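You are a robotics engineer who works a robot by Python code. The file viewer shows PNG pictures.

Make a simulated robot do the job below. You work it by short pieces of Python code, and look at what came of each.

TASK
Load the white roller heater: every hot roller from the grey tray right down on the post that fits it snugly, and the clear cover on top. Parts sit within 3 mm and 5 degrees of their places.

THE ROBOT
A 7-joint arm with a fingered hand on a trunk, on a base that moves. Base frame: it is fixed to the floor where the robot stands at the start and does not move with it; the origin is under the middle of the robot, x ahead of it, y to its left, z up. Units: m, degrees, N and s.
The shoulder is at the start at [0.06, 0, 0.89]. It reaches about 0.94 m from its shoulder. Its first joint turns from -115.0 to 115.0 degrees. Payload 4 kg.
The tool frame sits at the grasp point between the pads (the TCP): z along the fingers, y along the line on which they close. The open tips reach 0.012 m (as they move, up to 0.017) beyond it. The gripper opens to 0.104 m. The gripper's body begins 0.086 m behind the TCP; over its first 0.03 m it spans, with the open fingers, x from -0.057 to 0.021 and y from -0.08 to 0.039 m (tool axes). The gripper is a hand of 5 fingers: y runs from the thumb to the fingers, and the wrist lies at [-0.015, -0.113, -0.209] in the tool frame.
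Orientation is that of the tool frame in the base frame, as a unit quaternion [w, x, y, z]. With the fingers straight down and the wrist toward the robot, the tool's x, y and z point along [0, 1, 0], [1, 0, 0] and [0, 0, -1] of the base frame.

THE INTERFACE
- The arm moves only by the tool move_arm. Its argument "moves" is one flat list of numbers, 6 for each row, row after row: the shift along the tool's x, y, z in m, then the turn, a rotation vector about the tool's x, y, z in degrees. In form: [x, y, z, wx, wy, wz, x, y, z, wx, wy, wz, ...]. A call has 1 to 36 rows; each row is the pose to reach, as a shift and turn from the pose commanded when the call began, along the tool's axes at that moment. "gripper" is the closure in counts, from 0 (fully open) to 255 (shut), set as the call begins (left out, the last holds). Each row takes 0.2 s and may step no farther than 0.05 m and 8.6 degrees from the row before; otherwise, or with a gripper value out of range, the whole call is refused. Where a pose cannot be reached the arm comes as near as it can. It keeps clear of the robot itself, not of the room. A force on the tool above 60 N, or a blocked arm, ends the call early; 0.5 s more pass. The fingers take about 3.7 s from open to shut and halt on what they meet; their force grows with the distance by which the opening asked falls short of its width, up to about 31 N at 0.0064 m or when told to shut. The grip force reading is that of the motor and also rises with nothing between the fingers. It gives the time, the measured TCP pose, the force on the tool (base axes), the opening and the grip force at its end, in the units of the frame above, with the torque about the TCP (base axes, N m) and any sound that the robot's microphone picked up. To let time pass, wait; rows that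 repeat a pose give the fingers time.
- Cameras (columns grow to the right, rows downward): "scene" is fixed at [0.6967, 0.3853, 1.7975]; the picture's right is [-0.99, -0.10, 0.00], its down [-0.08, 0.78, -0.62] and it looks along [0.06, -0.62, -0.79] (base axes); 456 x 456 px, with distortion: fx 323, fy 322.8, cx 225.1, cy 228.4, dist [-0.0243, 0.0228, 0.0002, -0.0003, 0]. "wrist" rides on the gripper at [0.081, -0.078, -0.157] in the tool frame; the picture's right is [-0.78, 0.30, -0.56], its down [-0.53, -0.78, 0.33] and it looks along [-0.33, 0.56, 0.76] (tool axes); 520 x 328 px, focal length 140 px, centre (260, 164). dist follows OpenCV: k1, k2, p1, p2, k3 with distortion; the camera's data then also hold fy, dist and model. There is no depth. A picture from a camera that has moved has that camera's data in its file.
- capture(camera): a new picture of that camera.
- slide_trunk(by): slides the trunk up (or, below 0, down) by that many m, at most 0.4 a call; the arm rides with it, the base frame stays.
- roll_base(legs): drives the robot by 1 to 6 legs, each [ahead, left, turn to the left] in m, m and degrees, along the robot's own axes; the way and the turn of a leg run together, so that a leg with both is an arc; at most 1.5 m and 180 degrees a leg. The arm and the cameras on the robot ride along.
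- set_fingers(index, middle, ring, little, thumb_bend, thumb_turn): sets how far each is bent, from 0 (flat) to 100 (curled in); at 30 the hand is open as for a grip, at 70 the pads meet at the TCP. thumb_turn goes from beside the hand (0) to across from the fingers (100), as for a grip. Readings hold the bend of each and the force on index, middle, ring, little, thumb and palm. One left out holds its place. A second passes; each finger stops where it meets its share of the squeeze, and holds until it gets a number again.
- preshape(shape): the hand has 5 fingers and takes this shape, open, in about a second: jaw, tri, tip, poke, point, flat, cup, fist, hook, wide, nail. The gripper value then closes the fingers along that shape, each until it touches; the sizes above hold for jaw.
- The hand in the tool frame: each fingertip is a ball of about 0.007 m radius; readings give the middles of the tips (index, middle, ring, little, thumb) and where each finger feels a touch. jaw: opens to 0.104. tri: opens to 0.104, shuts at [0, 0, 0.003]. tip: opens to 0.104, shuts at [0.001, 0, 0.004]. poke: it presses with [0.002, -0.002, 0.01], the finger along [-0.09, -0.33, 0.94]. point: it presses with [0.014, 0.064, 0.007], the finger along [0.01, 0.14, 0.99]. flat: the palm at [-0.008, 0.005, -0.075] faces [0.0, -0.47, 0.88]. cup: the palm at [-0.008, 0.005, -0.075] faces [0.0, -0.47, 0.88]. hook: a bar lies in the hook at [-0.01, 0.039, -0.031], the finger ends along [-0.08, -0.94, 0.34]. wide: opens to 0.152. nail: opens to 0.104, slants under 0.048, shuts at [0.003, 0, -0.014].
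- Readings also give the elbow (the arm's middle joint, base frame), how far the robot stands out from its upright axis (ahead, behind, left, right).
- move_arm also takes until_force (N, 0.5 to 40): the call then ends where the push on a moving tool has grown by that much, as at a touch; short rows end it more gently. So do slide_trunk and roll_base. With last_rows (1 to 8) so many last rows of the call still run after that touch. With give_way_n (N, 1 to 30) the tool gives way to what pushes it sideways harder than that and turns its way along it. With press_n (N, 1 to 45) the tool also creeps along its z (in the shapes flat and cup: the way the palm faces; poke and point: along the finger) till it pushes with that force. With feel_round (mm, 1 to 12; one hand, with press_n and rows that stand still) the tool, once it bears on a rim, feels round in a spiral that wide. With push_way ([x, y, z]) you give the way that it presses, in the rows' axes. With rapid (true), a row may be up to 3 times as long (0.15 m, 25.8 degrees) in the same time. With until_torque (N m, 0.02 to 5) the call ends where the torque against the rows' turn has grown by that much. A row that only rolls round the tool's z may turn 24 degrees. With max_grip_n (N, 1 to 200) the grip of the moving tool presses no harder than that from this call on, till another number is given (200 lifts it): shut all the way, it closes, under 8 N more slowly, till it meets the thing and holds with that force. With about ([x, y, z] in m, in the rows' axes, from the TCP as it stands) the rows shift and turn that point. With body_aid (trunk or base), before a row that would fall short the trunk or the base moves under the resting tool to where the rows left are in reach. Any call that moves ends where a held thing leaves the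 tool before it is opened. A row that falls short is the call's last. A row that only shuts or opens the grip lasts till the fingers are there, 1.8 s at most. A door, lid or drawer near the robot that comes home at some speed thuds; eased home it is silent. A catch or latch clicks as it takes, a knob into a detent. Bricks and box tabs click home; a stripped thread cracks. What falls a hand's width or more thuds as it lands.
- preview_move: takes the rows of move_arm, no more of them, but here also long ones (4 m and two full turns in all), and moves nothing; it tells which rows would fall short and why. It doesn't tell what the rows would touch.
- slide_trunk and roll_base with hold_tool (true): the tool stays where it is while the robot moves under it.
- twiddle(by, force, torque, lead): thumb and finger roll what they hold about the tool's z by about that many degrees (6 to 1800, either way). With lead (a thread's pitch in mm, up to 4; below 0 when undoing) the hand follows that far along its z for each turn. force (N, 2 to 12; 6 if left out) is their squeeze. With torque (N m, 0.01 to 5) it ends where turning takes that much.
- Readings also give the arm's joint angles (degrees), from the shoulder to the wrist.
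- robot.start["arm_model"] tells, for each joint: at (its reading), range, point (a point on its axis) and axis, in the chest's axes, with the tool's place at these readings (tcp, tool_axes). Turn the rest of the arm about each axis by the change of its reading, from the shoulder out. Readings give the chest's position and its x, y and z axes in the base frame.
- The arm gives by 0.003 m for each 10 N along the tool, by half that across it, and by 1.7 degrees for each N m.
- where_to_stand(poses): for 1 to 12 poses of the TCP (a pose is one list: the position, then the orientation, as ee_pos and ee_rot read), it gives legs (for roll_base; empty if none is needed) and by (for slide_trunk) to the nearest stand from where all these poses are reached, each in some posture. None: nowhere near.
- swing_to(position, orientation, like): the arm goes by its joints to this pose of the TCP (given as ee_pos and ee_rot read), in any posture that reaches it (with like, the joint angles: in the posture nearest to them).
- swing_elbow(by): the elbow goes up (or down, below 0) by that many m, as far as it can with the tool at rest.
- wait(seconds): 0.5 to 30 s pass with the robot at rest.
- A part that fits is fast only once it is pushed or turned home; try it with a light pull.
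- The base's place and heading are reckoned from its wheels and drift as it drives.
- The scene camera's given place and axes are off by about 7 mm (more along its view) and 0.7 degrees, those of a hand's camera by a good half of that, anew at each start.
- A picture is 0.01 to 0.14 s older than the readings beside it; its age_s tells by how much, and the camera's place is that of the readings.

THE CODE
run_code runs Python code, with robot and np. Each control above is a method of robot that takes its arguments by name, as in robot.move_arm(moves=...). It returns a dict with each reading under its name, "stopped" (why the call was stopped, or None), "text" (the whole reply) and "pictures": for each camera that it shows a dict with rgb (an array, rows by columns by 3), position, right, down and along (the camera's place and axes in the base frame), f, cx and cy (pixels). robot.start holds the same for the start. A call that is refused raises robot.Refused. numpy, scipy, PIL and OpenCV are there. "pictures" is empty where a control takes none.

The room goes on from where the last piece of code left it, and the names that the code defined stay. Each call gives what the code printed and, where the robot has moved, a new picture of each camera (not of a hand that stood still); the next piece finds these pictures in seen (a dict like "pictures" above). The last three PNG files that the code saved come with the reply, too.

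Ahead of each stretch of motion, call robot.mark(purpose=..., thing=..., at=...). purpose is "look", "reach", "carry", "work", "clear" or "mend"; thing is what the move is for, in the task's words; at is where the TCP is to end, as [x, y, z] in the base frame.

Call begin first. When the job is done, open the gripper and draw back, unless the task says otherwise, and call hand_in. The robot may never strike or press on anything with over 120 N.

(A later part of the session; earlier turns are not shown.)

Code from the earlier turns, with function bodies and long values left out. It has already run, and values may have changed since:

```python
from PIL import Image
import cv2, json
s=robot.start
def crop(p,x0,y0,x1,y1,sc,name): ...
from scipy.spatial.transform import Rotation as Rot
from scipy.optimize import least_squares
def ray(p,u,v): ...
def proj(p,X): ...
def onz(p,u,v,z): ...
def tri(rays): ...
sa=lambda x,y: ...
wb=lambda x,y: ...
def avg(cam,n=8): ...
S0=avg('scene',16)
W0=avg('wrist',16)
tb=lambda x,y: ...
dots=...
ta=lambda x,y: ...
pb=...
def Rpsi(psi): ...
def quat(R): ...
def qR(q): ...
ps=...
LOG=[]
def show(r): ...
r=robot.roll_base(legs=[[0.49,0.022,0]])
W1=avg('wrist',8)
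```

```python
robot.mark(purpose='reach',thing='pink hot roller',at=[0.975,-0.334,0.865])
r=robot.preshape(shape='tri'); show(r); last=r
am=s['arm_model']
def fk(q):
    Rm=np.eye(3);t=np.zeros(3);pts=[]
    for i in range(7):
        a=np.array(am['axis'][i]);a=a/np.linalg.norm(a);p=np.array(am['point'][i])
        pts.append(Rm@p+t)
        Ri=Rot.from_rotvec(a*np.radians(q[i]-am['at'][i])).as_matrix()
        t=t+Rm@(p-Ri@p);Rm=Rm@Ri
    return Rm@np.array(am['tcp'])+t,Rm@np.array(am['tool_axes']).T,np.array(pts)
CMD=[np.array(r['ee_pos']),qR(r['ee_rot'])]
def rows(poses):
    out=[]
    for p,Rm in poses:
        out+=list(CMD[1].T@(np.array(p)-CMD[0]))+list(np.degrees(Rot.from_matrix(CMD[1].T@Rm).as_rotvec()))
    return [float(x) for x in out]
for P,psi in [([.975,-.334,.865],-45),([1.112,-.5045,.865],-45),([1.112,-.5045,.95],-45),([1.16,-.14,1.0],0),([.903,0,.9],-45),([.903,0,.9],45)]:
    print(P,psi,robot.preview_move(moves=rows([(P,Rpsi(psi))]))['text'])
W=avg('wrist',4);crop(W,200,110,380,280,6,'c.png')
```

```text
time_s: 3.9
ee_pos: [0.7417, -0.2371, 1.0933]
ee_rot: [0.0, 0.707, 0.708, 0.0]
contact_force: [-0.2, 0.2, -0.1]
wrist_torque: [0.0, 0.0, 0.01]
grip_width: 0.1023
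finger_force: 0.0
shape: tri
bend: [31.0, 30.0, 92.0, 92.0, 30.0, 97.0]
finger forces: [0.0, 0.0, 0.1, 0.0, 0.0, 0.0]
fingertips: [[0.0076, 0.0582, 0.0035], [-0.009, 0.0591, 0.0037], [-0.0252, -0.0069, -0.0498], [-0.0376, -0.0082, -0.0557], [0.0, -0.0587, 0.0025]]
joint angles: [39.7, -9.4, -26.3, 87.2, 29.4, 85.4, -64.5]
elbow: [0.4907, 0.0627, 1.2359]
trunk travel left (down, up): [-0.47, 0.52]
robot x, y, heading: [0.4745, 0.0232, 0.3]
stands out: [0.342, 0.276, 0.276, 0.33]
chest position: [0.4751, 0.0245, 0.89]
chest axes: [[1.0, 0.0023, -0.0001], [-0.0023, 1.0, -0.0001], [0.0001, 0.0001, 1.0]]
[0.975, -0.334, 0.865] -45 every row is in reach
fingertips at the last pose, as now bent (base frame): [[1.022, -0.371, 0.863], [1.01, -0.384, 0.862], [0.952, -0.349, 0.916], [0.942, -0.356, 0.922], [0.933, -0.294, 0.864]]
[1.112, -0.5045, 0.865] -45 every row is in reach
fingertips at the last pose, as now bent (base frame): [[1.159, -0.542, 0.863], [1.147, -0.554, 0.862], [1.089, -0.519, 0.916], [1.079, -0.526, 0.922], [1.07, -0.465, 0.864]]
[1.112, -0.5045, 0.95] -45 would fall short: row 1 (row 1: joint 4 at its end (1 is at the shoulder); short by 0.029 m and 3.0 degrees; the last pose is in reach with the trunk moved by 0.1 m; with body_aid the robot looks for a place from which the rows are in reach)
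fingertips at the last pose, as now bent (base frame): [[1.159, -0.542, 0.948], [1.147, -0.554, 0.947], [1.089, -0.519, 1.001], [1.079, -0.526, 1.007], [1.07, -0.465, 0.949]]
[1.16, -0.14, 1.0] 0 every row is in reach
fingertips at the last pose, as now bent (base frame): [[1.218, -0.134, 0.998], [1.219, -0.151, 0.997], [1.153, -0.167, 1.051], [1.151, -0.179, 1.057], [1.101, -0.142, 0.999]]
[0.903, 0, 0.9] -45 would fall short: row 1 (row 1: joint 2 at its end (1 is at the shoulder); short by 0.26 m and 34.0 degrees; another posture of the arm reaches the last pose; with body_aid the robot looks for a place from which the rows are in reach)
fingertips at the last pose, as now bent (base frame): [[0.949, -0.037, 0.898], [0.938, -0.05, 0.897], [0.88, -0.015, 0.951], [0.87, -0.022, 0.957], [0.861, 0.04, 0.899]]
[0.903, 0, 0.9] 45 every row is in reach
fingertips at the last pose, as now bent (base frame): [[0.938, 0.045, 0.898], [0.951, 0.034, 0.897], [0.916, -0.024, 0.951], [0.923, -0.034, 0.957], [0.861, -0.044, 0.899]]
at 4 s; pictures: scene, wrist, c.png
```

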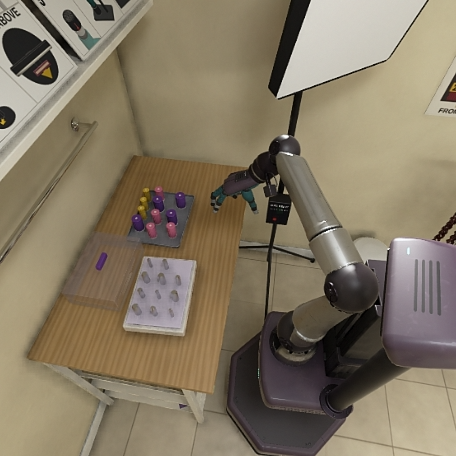

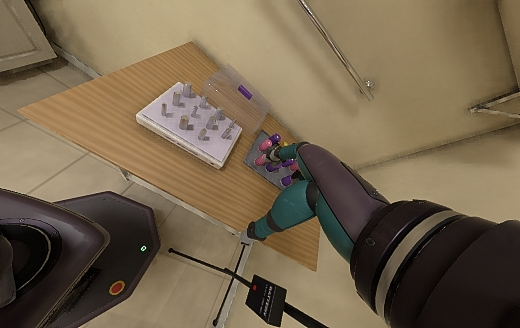

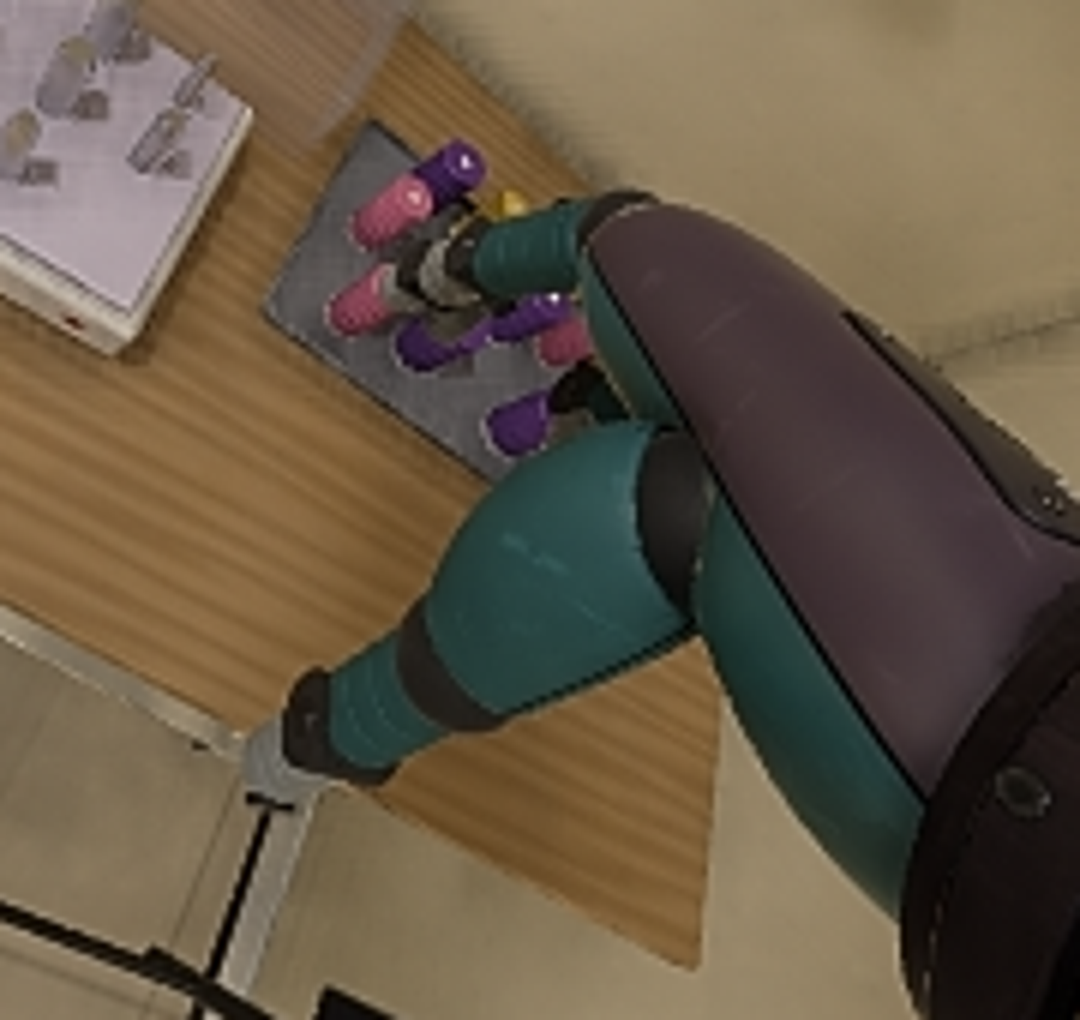

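```python
from scipy.spatial.transform import Slerp
def brief(r):
    Rm=qR(r['ee_rot']); psi=np.degrees(np.arctan2(Rm[1,1],Rm[0,1]))
    print('t',r['time_s'],'stop',r['stopped'],'pos',r['ee_pos'],'psi %.1f'%psi,'tilt',np.degrees(Rm[:2,2]).round(2),'F',r['contact_force'],'T',r['wrist_torque'],'w',r['grip_width'],'ff',r['finger forces'],'q',r['joint angles'],'chest z',r['chest position'][2])
    known={'time_s','ee_pos','ee_rot','contact_force','wrist_torque','grip_width','finger_force','shape','bend','finger forces','fingertips','joint angles','elbow','trunk travel left (down, up)','robot x, y, heading','stands out','chest position','chest axes'}
    for l in r['text'].split('\n'):
        if l.split(':')[0] not in known: print('   ',l)
def mv(poses,quiet=False,**kw):
    global last
    r=robot.move_arm(moves=rows(poses),**kw); last=r; LOG.append({k:v for k,v in r.items() if k!='pictures'})
    if r['stopped'] or 'press_n' in kw or 'give_way_n' in kw: CMD[0]=np.array(r['ee_pos']);CMD[1]=qR(r['ee_rot'])
    else: CMD[0]=np.array(poses[-1][0],float);CMD[1]=poses[-1][1]
    if not quiet: brief(r)
    return r
def line(p1,R1=None,step=.04,p0=None,R0=None,ang=8.):
    p0=CMD[0] if p0 is None else np.array(p0);R0=CMD[1] if R0 is None else R0;R1=R0 if R1 is None else R1;p1=np.array(p1,float)
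    a=np.degrees(Rot.from_matrix(R0.T@R1).magnitude());n=max(1,int(np.ceil(max(np.linalg.norm(p1-p0)/step,a/ang))))
    sl=Slerp([0,1],Rot.from_matrix([R0,R1]))
    return [(p0+(p1-p0)*i/n,sl(i/n).as_matrix()) for i in range(1,n+1)]
VW=[]
def snap(n=6):
    W=avg('wrist',n);W['ee']=(np.array(last['ee_pos']),qR(last['ee_rot']));W['tips']=np.array(last['fingertips']);VW.append(W);return W
VW.append(W1)
r=robot.slide_trunk(by=0.12,hold_tool=True);brief(r);last=r
CMD[0]=np.array(r['ee_pos']);CMD[1]=qR(r['ee_rot'])
P=line([.92,-.30,.97],Rpsi(25))
print(robot.preview_move(moves=rows(P))['text'])
r=mv(P,gripper=110);print(r['fingertips'])
W2=snap();S2=avg('scene',6);crop(W2,80,30,380,260,5,'c.png')
```

```text
t 6.3 stop None pos [0.7422, -0.2374, 1.0916] psi 0.2 tilt [0. 0.] F [0.0, 0.2, -1.0] T [-0.01, 0.02, -0.01] w 0.1023 ff [0.1, 0.1, 0.0, 0.0, 0.1, 0.0] q [39.9, -9.9, -27.4, 107.3, 31.6, 69.1, -75.8] chest z 1.0091
every row is in reach
fingertips at the last pose, as now bent (base frame): [[0.968, -0.27, 0.969], [0.977, -0.285, 0.968], [0.923, -0.328, 1.027], [0.927, -0.338, 1.033], [0.865, -0.327, 0.97]]
t 8.7 stop None pos [0.9204, -0.3023, 0.9712] psi 24.9 tilt [-0.16 -0.03] F [0.6, -0.3, 0.6] T [0.01, 0.0, 0.02] w 0.059 ff [0.0, 0.1, 0.0, 0.0, 0.0, 0.1] q [38.7, 28.8, -20.7, 85.8, 50.3, 69.8, -100.9] chest z 1.0089
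    joints allow a turn about the tool's z of: [210.0, -90.0]
[[0.0078, 0.0368, 0.0041], [-0.0086, 0.0357, 0.0028], [-0.0245, -0.0067, -0.0554], [-0.0357, -0.0084, -0.0617], [-0.0006, -0.0369, 0.003]]
at 9 s; pictures: scene, wrist, c.png
```

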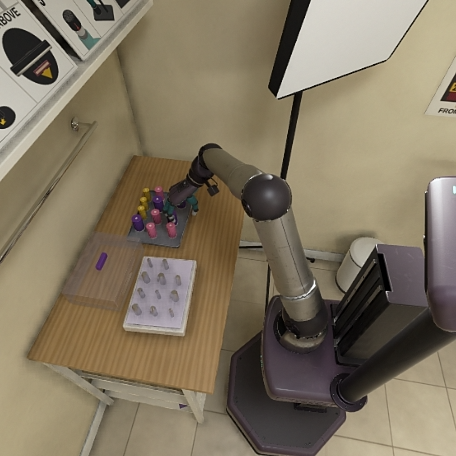

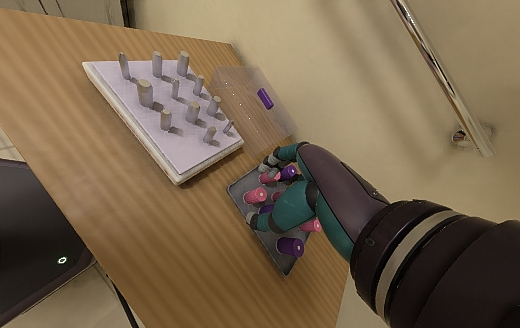

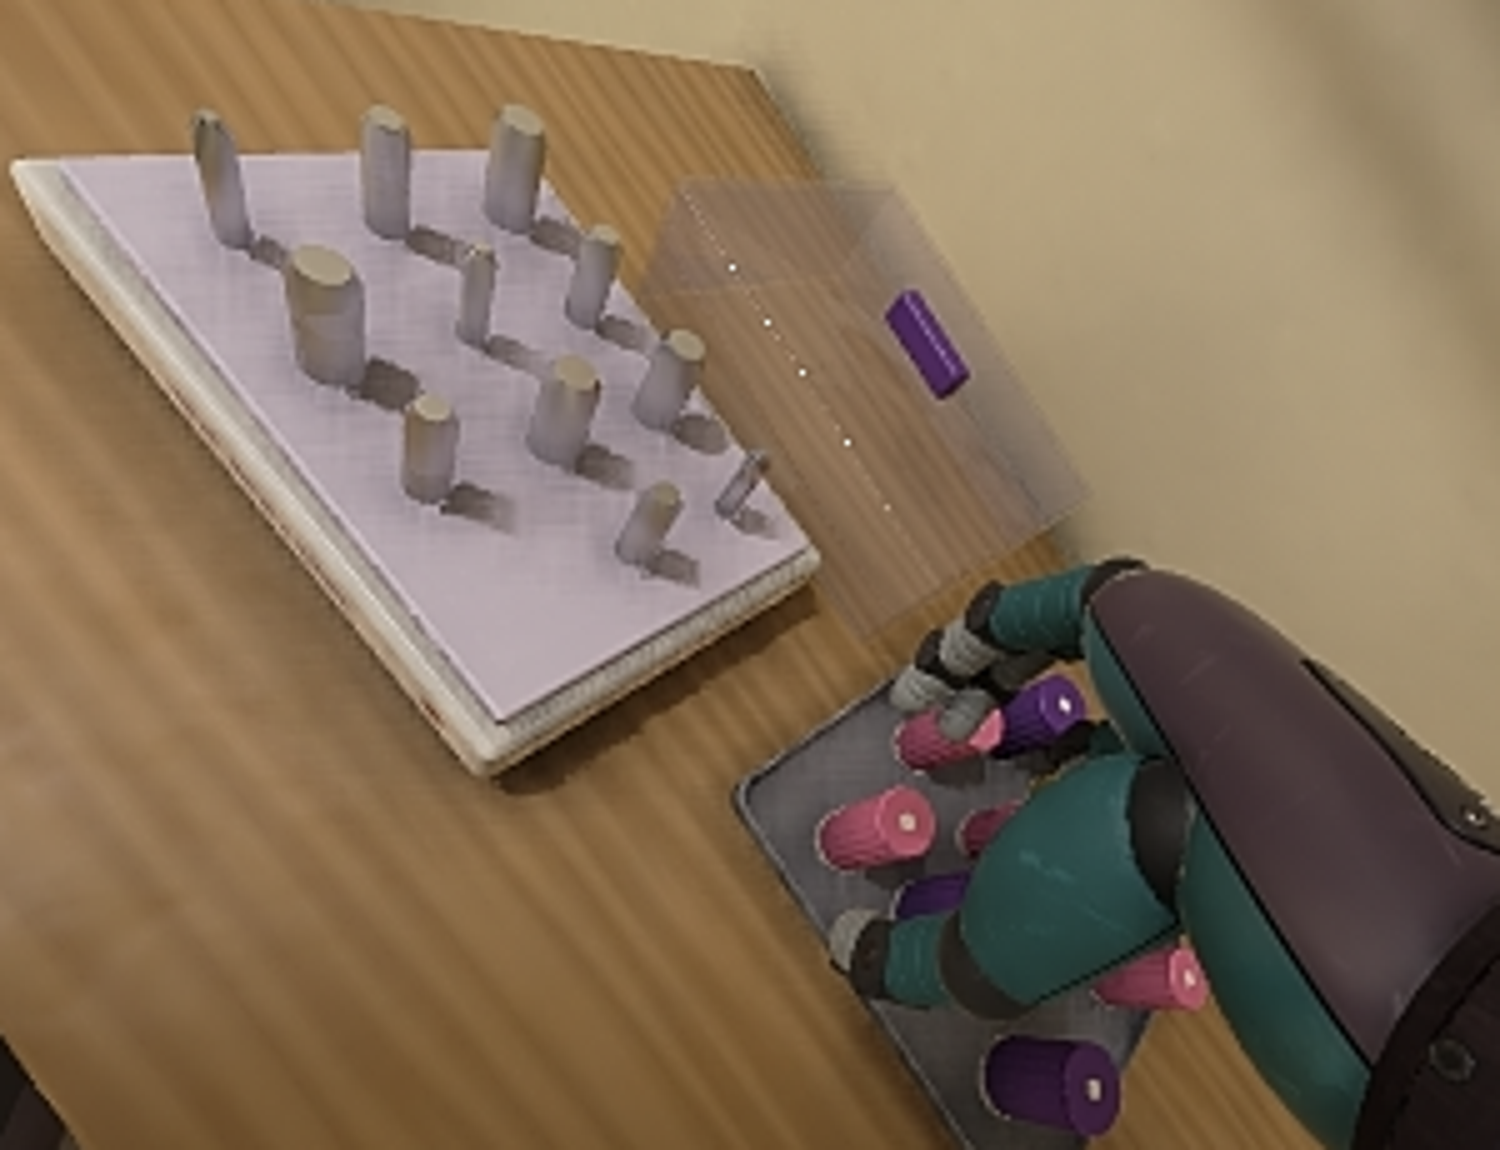

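```python
crop(W2,75,40,255,195,8,'a.png');crop(W1,125,70,305,195,8,'b.png');crop(W2,220,150,330,280,10,'c.png')
print(tri([ray(S0,120+657/13,178+614/13),ray(W2,80+907/5,30+822/5)]))
print(tri([ray(S0,120+779/13,178+224/13),ray(W2,80+1094/5,30+1090/5)]))
print(tri([ray(S0,120+211/13,178+521/13),ray(W2,80+1065/5,30+705/5)]))
for W in VW:
    p,Rm=W['ee'];print(Rm.T@(W['position']-p),Rm.T@W['right'],Rm.T@W['down'],Rm.T@W['along'],W['f'])
```

```text
(array([ 0.9751, -0.3341,  0.877 ]), [0.004, 0.004])
(array([ 0.9588, -0.4594,  0.9035]), [0.0004, 0.0004])
(array([ 1.1086, -0.3549,  0.8747]), [0.002, 0.002])
[ 0.0796 -0.0774 -0.1563] [-0.7765  0.2964 -0.5561] [-0.5348 -0.7767  0.3328] [-0.3332  0.5558  0.7616] 140.2
[ 0.0821 -0.0794 -0.1567] [-0.7765  0.2964 -0.5561] [-0.5353 -0.776   0.3337] [-0.3325  0.5567  0.7612] 140.2
at 9 s; pictures: a.png, b.png, c.png
```

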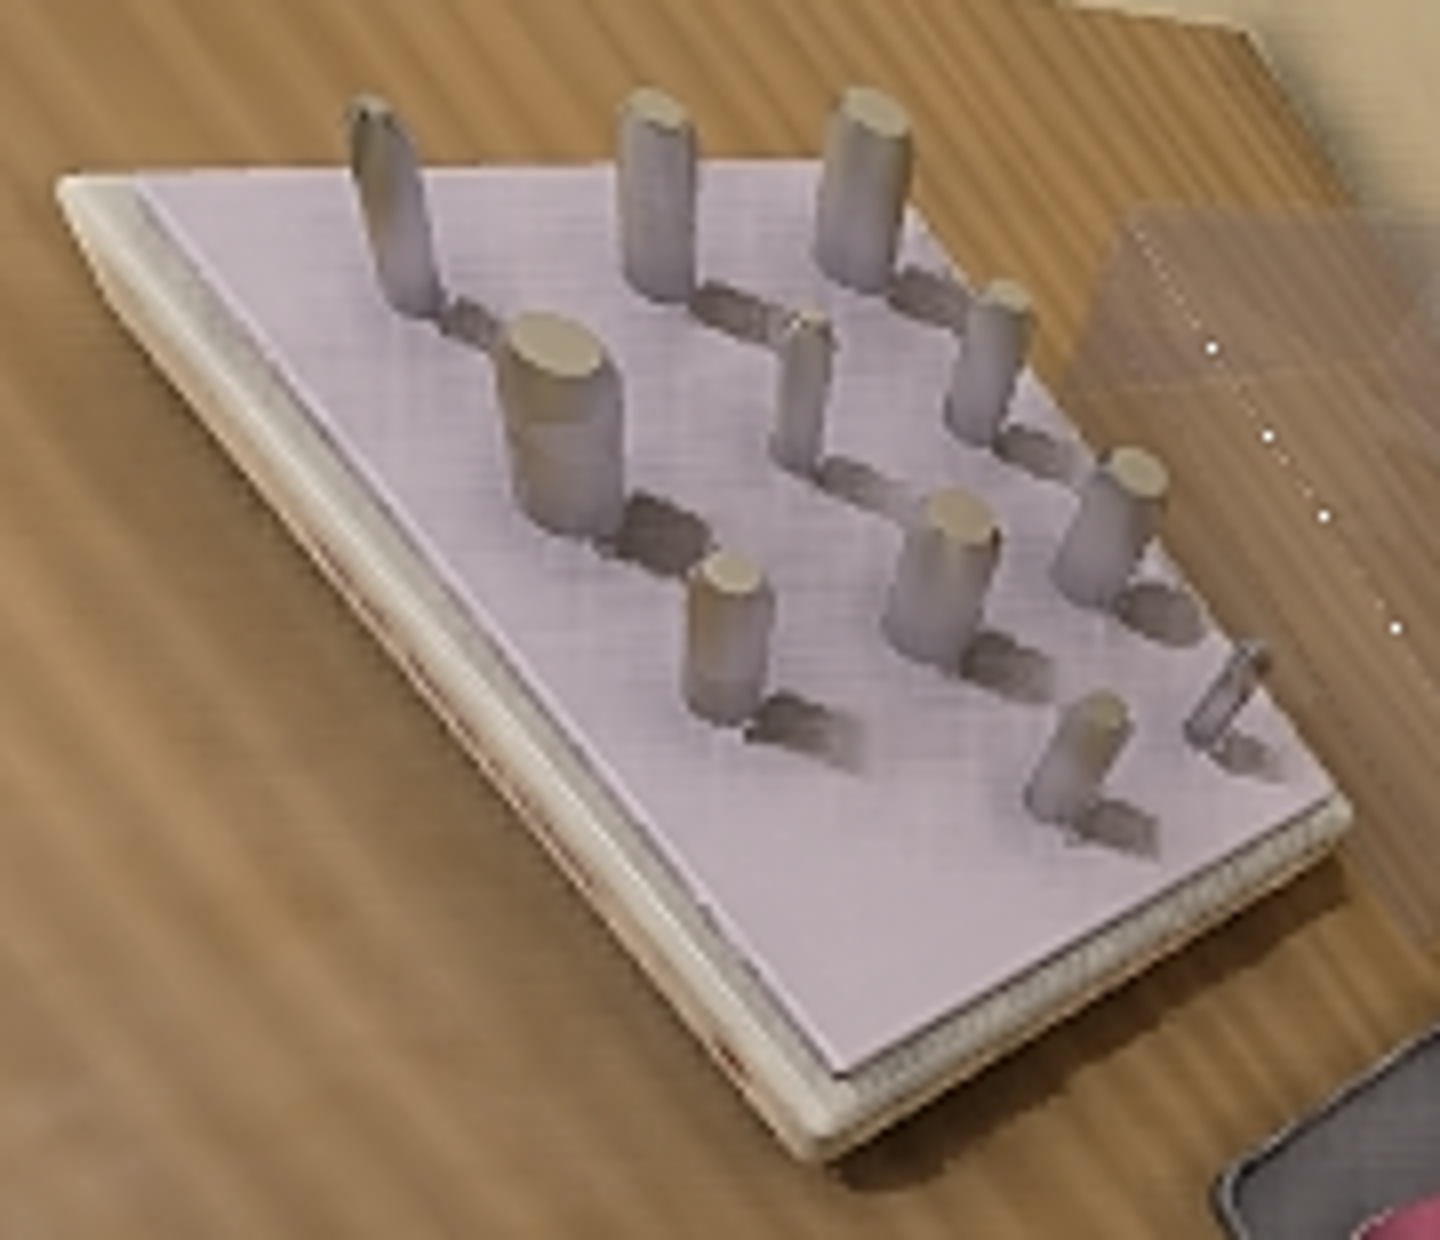

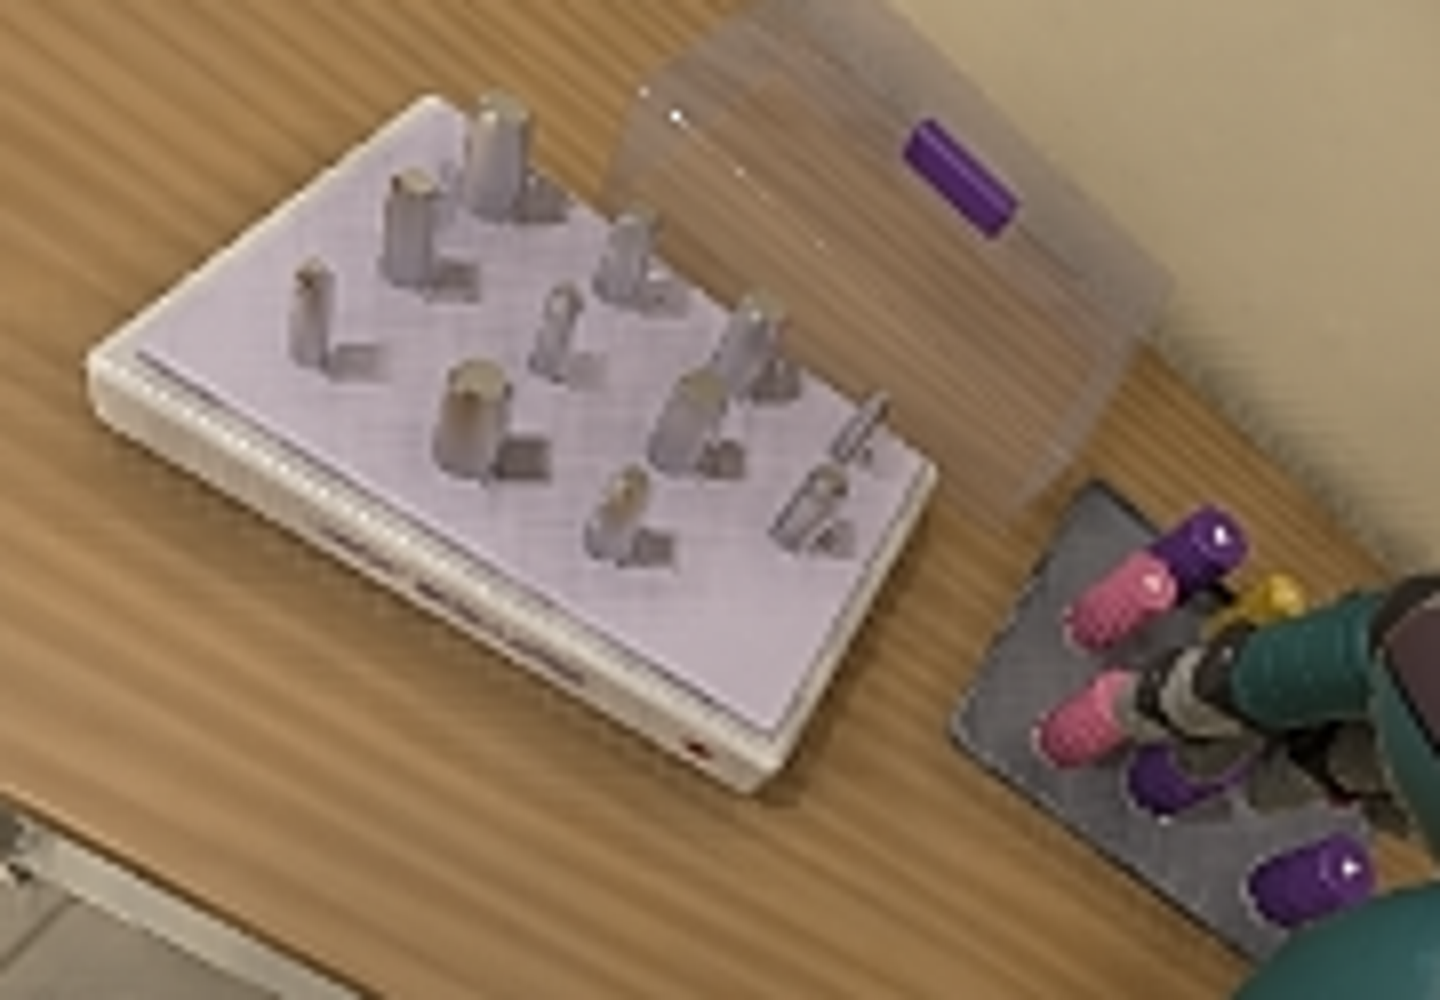

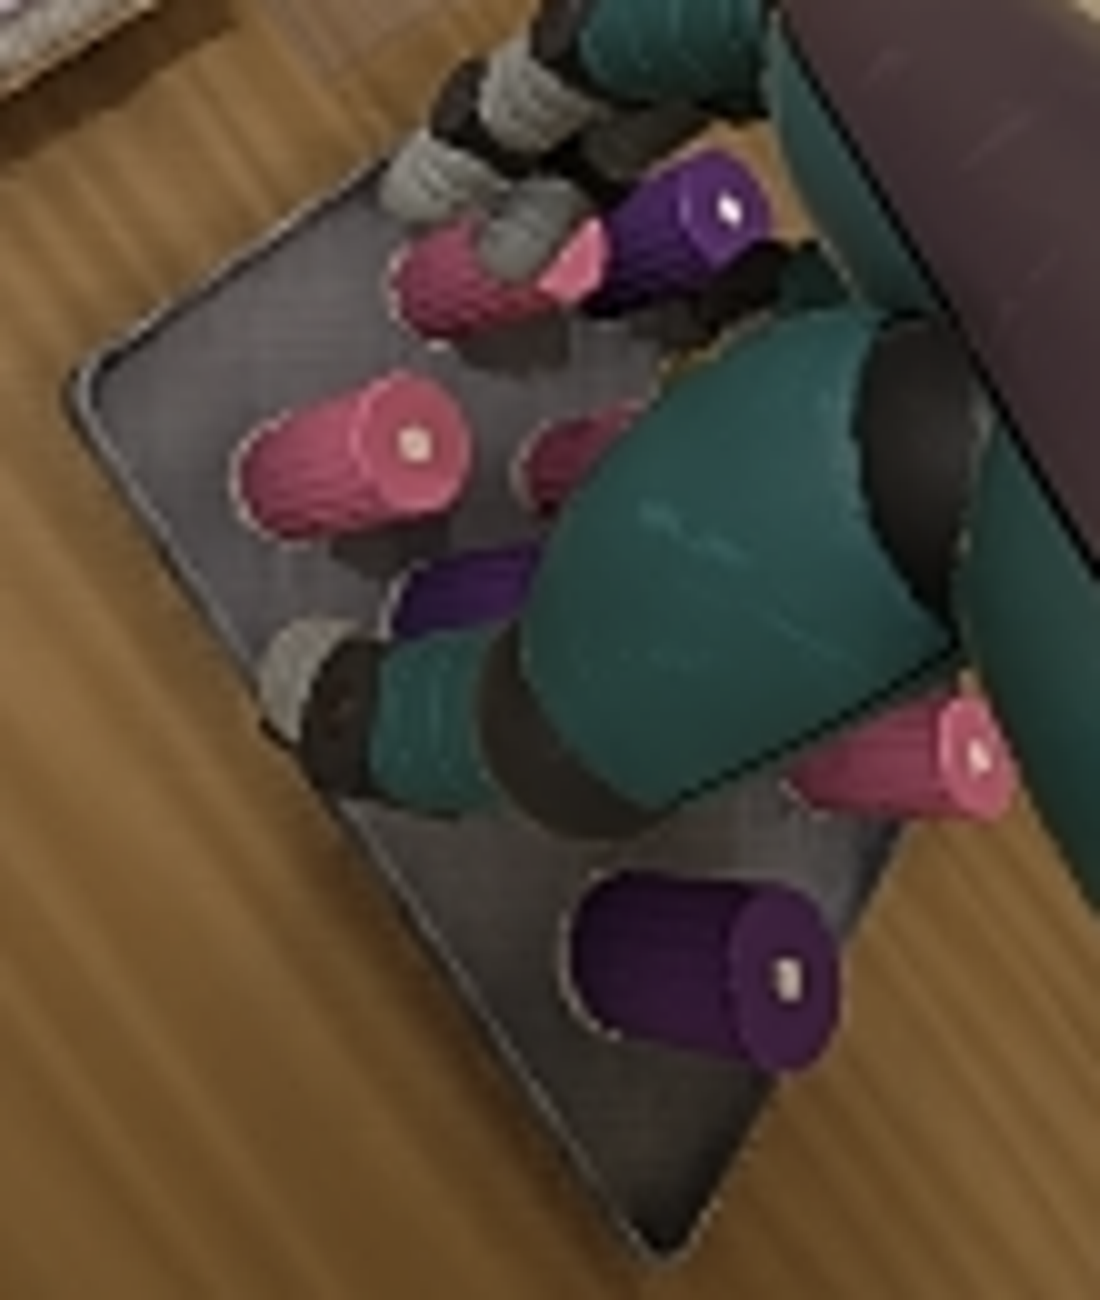

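```python
CT=np.array([.081,-.078,-.1566]);CR=np.array([[-0.7765,0.2964,-0.5561],[-0.535,-0.7764,0.333],[-0.333,0.556,0.7615]]).T
CR=Rot.from_matrix(CR).as_matrix()
def camR(p): return Rot.from_matrix(np.array([p['right'],p['down'],p['along']]).T).as_matrix()
def toolpose(W):
    R1=camR(W)@CR.T;Rm=Rot.from_matrix([R1,W['ee'][1]]).mean().as_matrix()
    return (W['position']-Rm@CT+W['ee'][0])/2,Rm
def mk(p,pos,Rc):
    q={k:p[k] for k in('f','cx','cy','fy','dist','rgb','flt') if k in p};q.update(position=pos,right=Rc[:,0],down=Rc[:,1],along=Rc[:,2]);return q
rv=lambda v:Rot.from_rotvec(v).as_matrix()
def wcam(W,m,d=np.zeros(6)):
    if 'tp' not in W: W['tp']=toolpose(W)
    p,Rm=W['tp'];p=p+d[:3];Rm=rv(d[3:])@Rm
    c=mk(W,p+Rm@(CT+m[:3]),Rm@CR@rv(m[3:6]));c['tool']=(p,Rm);return c
SR0=camR(S0)
def scam(S,m): return mk(S,S0['position']+m[:3],SR0@rv(m[3:6]))
def cc(d,x0,y0,sc): return {k:(x0+v[0]/sc,y0+v[1]/sc) for k,v in d.items()}
OS={**cc(dots,120,178,13),**cc({'f0':(370,155),'m0':(546,168),'f1':(322,311),'m1':(504,327),'n1':(689,345),'f2':(272,488),'m2':(460,504),'n2':(649,517),'f3':(220,670),'m3':(413,688),'n3':(611,705),'c_nl':(722,910),'c_nr':(860,178),'c_fl':(126,856)},115,245,11)}
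O2={**cc({'n3':(369,104),'m3':(654,105),'f3':(872,111),'n2':(554,344),'m2':(809,321),'f2':(1006,297),'n1':(733,571),'m1':(960,515),'f1':(1138,471),'m0':(1105,708),'f0':(1257,651),'c_nl':(136,179),'c_nr':(842,1070),'c_fr':(1330,790)},75,40,8),**cc({'K3':(414,443),'P3':(729,208),'P0':(789,980),'K0':(977,756)},220,150,10)}
O1=cc({'n3':(315,267),'m3':(414,182),'f3':(503,108),'n2':(479,378),'m2':(569,292),'f2':(638,218),'n1':(634,479),'m1':(703,386),'f1':(761,309),'m0':(829,477),'f0':(880,400),'c_nl':(139,349),'c_nr':(768,733),'P3':(1221,536),'K2':(1152,579),'P0':(1349,867)},125,70,8)
W1['obs']=O1;W2['obs']=O2
PT={}
def BA(views,verbose=True):
    global MW,MS
    names=sorted({k for W in views for k in W['obs']})
    names=[k for k in names if sum(k in W['obs'] for W in views)+(k in OS)>=2]
    X0=[]
    for k in names:
        rs=[ray(W,*W['obs'][k]) for W in views if k in W['obs']]+([ray(S0,*OS[k])] if k in OS else [])
        X0.append(PT[k] if k in PT else tri(rs)[0])
    nv=len(views);ix={k:i for i,k in enumerate(names)}
    def res(x):
        X=x[14+6*nv:].reshape(-1,3);o=[x[:3]/.004,x[3:6]/.007,x[6:9]/.008,x[9:12]/.012]
        for i,W in enumerate(views):
            d=x[14+6*i:20+6*i];o+=[d[:3]/.0007,d[3:]/.0015]
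            ks=[k for k in W['obs'] if k in ix]
            o.append(((proj(wcam(W,x[:6],d),X[[ix[k] for k in ks]])-[W['obs'][k] for k in ks])/.3).ravel())
        ks=[k for k in OS if k in ix]
        o.append(((proj(scam(S0,x[6:12]),X[[ix[k] for k in ks]])-[OS[k] for k in ks])/.3).ravel())
        o.append([(X[ix[k],2]-x[12])/.0002 for k in names if k[0] in 'fmn']);o.append([(X[ix[k],2]-x[13])/.0002 for k in names if k[0] in 'YKP'])
        return np.concatenate(o)
    f=least_squares(res,np.r_[np.zeros(12),.89,.875,np.zeros(6*nv),np.ravel(X0)],x_scale=.001,loss='soft_l1',f_scale=2)
    x=f.x;sd=np.sqrt(np.diag(np.linalg.inv(f.jac.T@f.jac)));MW=x[:6];MS=x[6:12]
    for k in names: PT[k]=x[14+6*nv:].reshape(-1,3)[ix[k]]
    for i,W in enumerate(views): W['d']=x[14+6*i:20+6*i];W['cam']=wcam(W,MW,W['d'])
    print('rms',np.sqrt(np.mean(f.fun**2)),'max',np.abs(f.fun).max(),'MW',MW,sd[:6],'MS',MS,'z',x[12:14],sd[12:14])
    if verbose:
        for k in names: print(k,PT[k],sd[14+6*nv:].reshape(-1,3)[ix[k]])
        for W in views: print(W['d'])
BA([W1,W2])
def overlay(cam,curves,box,sc,name,pts=()):
    x0,y0,x1,y1=box;im=np.array(Image.fromarray(cam['rgb'][y0:y1,x0:x1]).resize(((x1-x0)*sc,(y1-y0)*sc),Image.BICUBIC))
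    for c in curves:
        uv=(proj(cam,c)-[x0,y0])*sc-.5;cv2.polylines(im,[np.round(uv*16).astype(np.int32)],False,(0,255,0),1,cv2.LINE_AA,4)
    for u in pts: cv2.circle(im,tuple(np.round(((np.array(u)-[x0,y0])*sc-.5)*16).astype(int).tolist()),24,(0,255,255),-1,cv2.LINE_AA,4)
    Image.fromarray(im).save(name)
def circ(c,r,n=[0,0,1],N=41):
    n=np.array(n,float);n/=np.linalg.norm(n);a=np.cross(n,[1,0.1,0]);a/=np.linalg.norm(a);b=np.cross(n,a);t=np.linspace(0,2*np.pi,N)[:,None]
    return np.array(c)+r*(np.cos(t)*a+np.sin(t)*b)
def tipc(W):
    c=W['cam'];p,Rm=c['tool'];return [circ(p+Rm@t,.007,p+Rm@t-c['position']) for t in W['tips'][[0,1,4]]]
overlay(W2['cam'],tipc(W2)+[circ(PT['K3']-[0,0,.001],.015),circ(PT['K3']-[0,0,.063],.015),circ(PT['P0']-[0,0,.001],.018),circ(PT['P0']-[0,0,.063],.018)],(220,150,330,280),10,'c.png')
```

```text
rms 0.5061350500282886 max 1.7931053456794643 MW [ 0.0015  0.0001 -0.0019  0.0016  0.0085 -0.0006] [0.003  0.0031 0.004  0.0042 0.004  0.0049] MS [ 0.0018 -0.0009 -0.0082  0.0058 -0.0125 -0.0007] z [0.8935 0.8656] [0.0047 0.0052]
K0 [ 1.0823 -0.522   0.8656] [0.0044 0.0053 0.0052]
K2 [ 1.0667 -0.3312  0.8656] [0.0037 0.0039 0.0052]
K3 [ 0.9912 -0.3411  0.8656] [0.0034 0.0037 0.0052]
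P0 [ 0.988  -0.497   0.8656] [0.0039 0.0049 0.0052]
P3 [ 1.1285 -0.3616  0.8656] [0.004  0.0041 0.0052]
c_nl [0.8828 0.0306 0.8433] [0.0025 0.0025 0.005 ]
c_nr [ 0.8865 -0.2078  0.8429] [0.0028 0.003  0.0052]
f0 [ 1.0228 -0.1704  0.8935] [0.0028 0.0029 0.0047]
f1 [ 1.0238 -0.1135  0.8936] [0.0027 0.0027 0.0047]
f2 [ 1.0221 -0.0577  0.8935] [0.0026 0.0026 0.0047]
f3 [ 1.0216 -0.0011  0.8936] [0.0026 0.0025 0.0047]
m0 [ 0.9707 -0.1704  0.8936] [0.0027 0.0029 0.0047]
m1 [ 0.9697 -0.1143  0.8936] [0.0026 0.0027 0.0047]
m2 [ 0.9681 -0.0591  0.8935] [0.0025 0.0026 0.0047]
m3 [ 0.9676 -0.0017  0.8936] [0.0025 0.0025 0.0047]
n1 [ 0.9158 -0.1153  0.8936] [0.0025 0.0027 0.0047]
n2 [ 0.9145 -0.0593  0.8935] [0.0025 0.0026 0.0047]
n3 [ 0.9134 -0.0034  0.8936] [0.0024 0.0025 0.0047]
[ 0.0001 -0.      0.0005  0.0003 -0.0006  0.    ]
[-0.0001  0.     -0.0004 -0.0007  0.0001 -0.0001]
at 9 s; pictures: c.png
```

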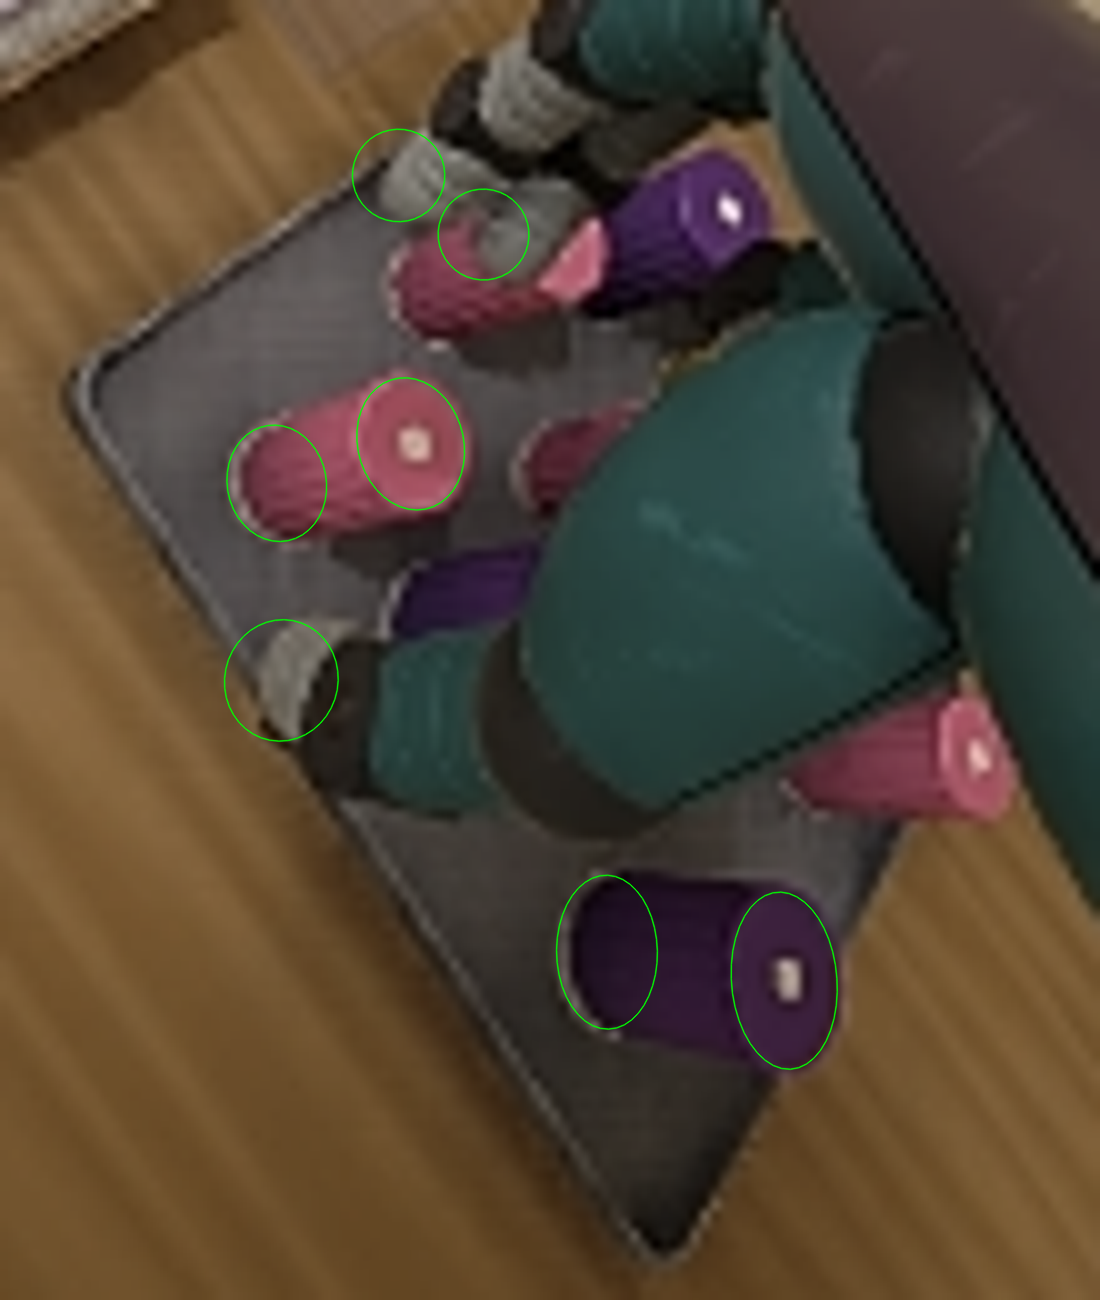

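```python
TOBS=[(W2['tips'][0],(220+42.5,150+18.0),.8),(W2['tips'][1],(220+52.0,150+23.5),.8),(W2['tips'][4],(220+31.5,150+67.8),.8)]
EXTRA=[]
def BA(views,verbose=True):
    global MW,MS
    names=sorted({k for W in views for k in W['obs']})
    names=[k for k in names if sum(k in W['obs'] for W in views)+(k in OS)>=2]
    X0=[]
    for k in names:
        rs=[ray(W,*W['obs'][k]) for W in views if k in W['obs']]+([ray(S0,*OS[k])] if k in OS else [])
        X0.append(PT[k] if k in PT else tri(rs)[0])
    nv=len(views);ix={k:i for i,k in enumerate(names)}
    def res(x):
        X=x[14+6*nv:].reshape(-1,3);o=[x[:3]/.004,x[3:6]/.007,x[6:9]/.008,x[9:12]/.012]
        for i,W in enumerate(views):
            d=x[14+6*i:20+6*i];o+=[d[:3]/.0007,d[3:]/.0015]
            ks=[k for k in W['obs'] if k in ix];c=wcam(W,x[:6],d)
            o.append(((proj(c,X[[ix[k] for k in ks]])-[W['obs'][k] for k in ks])/.3).ravel())
        for t,uv,sg in TOBS: o.append(((proj(c,c['tool'][0]+c['tool'][1]@t)-uv)/sg).ravel())
        ks=[k for k in OS if k in ix]
        o.append(((proj(scam(S0,x[6:12]),X[[ix[k] for k in ks]])-[OS[k] for k in ks])/.3).ravel())
        o.append([(X[ix[k],2]-x[12])/.0002 for k in names if k[0] in 'fmn']);o.append([(X[ix[k],2]-x[13])/.0002 for k in names if k[0] in 'YKP'])
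        return np.concatenate(o)
    f=least_squares(res,np.r_[np.zeros(12),.89,.875,np.zeros(6*nv),np.ravel(X0)],x_scale=.001,loss='soft_l1',f_scale=2)
    x=f.x;sd=np.sqrt(np.diag(np.linalg.inv(f.jac.T@f.jac)));MW=x[:6];MS=x[6:12]
    for k in names: PT[k]=x[14+6*nv:].reshape(-1,3)[ix[k]]
    for i,W in enumerate(views): W['d']=x[14+6*i:20+6*i];W['cam']=wcam(W,MW,W['d'])
    print('rms',np.sqrt(np.mean(f.fun**2)),'max',np.abs(f.fun).max(),'MW',MW,sd[:6],'MS',MS,'z',x[12:14],sd[12:14])
    if verbose:
        for k in names: print(k,PT[k],sd[14+6*nv:].reshape(-1,3)[ix[k]])
        for W in views: print(W['d'])
BA([W1,W2],False);print(PT['K3'])
tgt=np.r_[PT['K3'][:2],.905]
robot.mark(purpose='reach',thing='pink hot roller',at=[float(tgt[0]),float(tgt[1]),0.858])
r=mv(line(tgt+[0,.002,0],Rpsi(45),step=.03),gripper=132);print(r['fingertips'])
W3=snap();S3=avg('scene',6);crop(W3,20,20,230,200,7,'a.png');crop(W3,220,140,350,300,9,'c.png')
```

```text
rms 0.5228931088096603 max 1.8569217971185026 MW [ 0.0048 -0.0005  0.0007 -0.0005  0.0085  0.0007] [0.0016 0.0012 0.0022 0.0038 0.0037 0.0045] MS [ 0.0017  0.0004 -0.0111  0.0049 -0.0109  0.0005] z [0.8914 0.8633] [0.0029 0.0036]
[ 0.9888 -0.3385  0.8633]
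t 10.1 stop None pos [0.9886, -0.3387, 0.9085] psi 44.7 tilt [-0.23  0.34] F [-0.9, -0.7, 0.8] T [-0.02, 0.03, 0.02] w 0.0491 ff [0.0, 0.1, 0.1, 0.0, 0.0, 0.1] q [42.5, 49.8, -14.6, 61.1, 48.6, 80.8, -110.1] chest z 1.0089
    joints allow a turn about the tool's z of: [220.0, -50.0]
[[0.0093, 0.0316, 0.0045], [-0.0093, 0.0313, 0.0046], [-0.0245, -0.0067, -0.0554], [-0.037, -0.0086, -0.062], [-0.0002, -0.0327, 0.0031]]
at 10 s; pictures: scene, wrist, a.png, c.png
```

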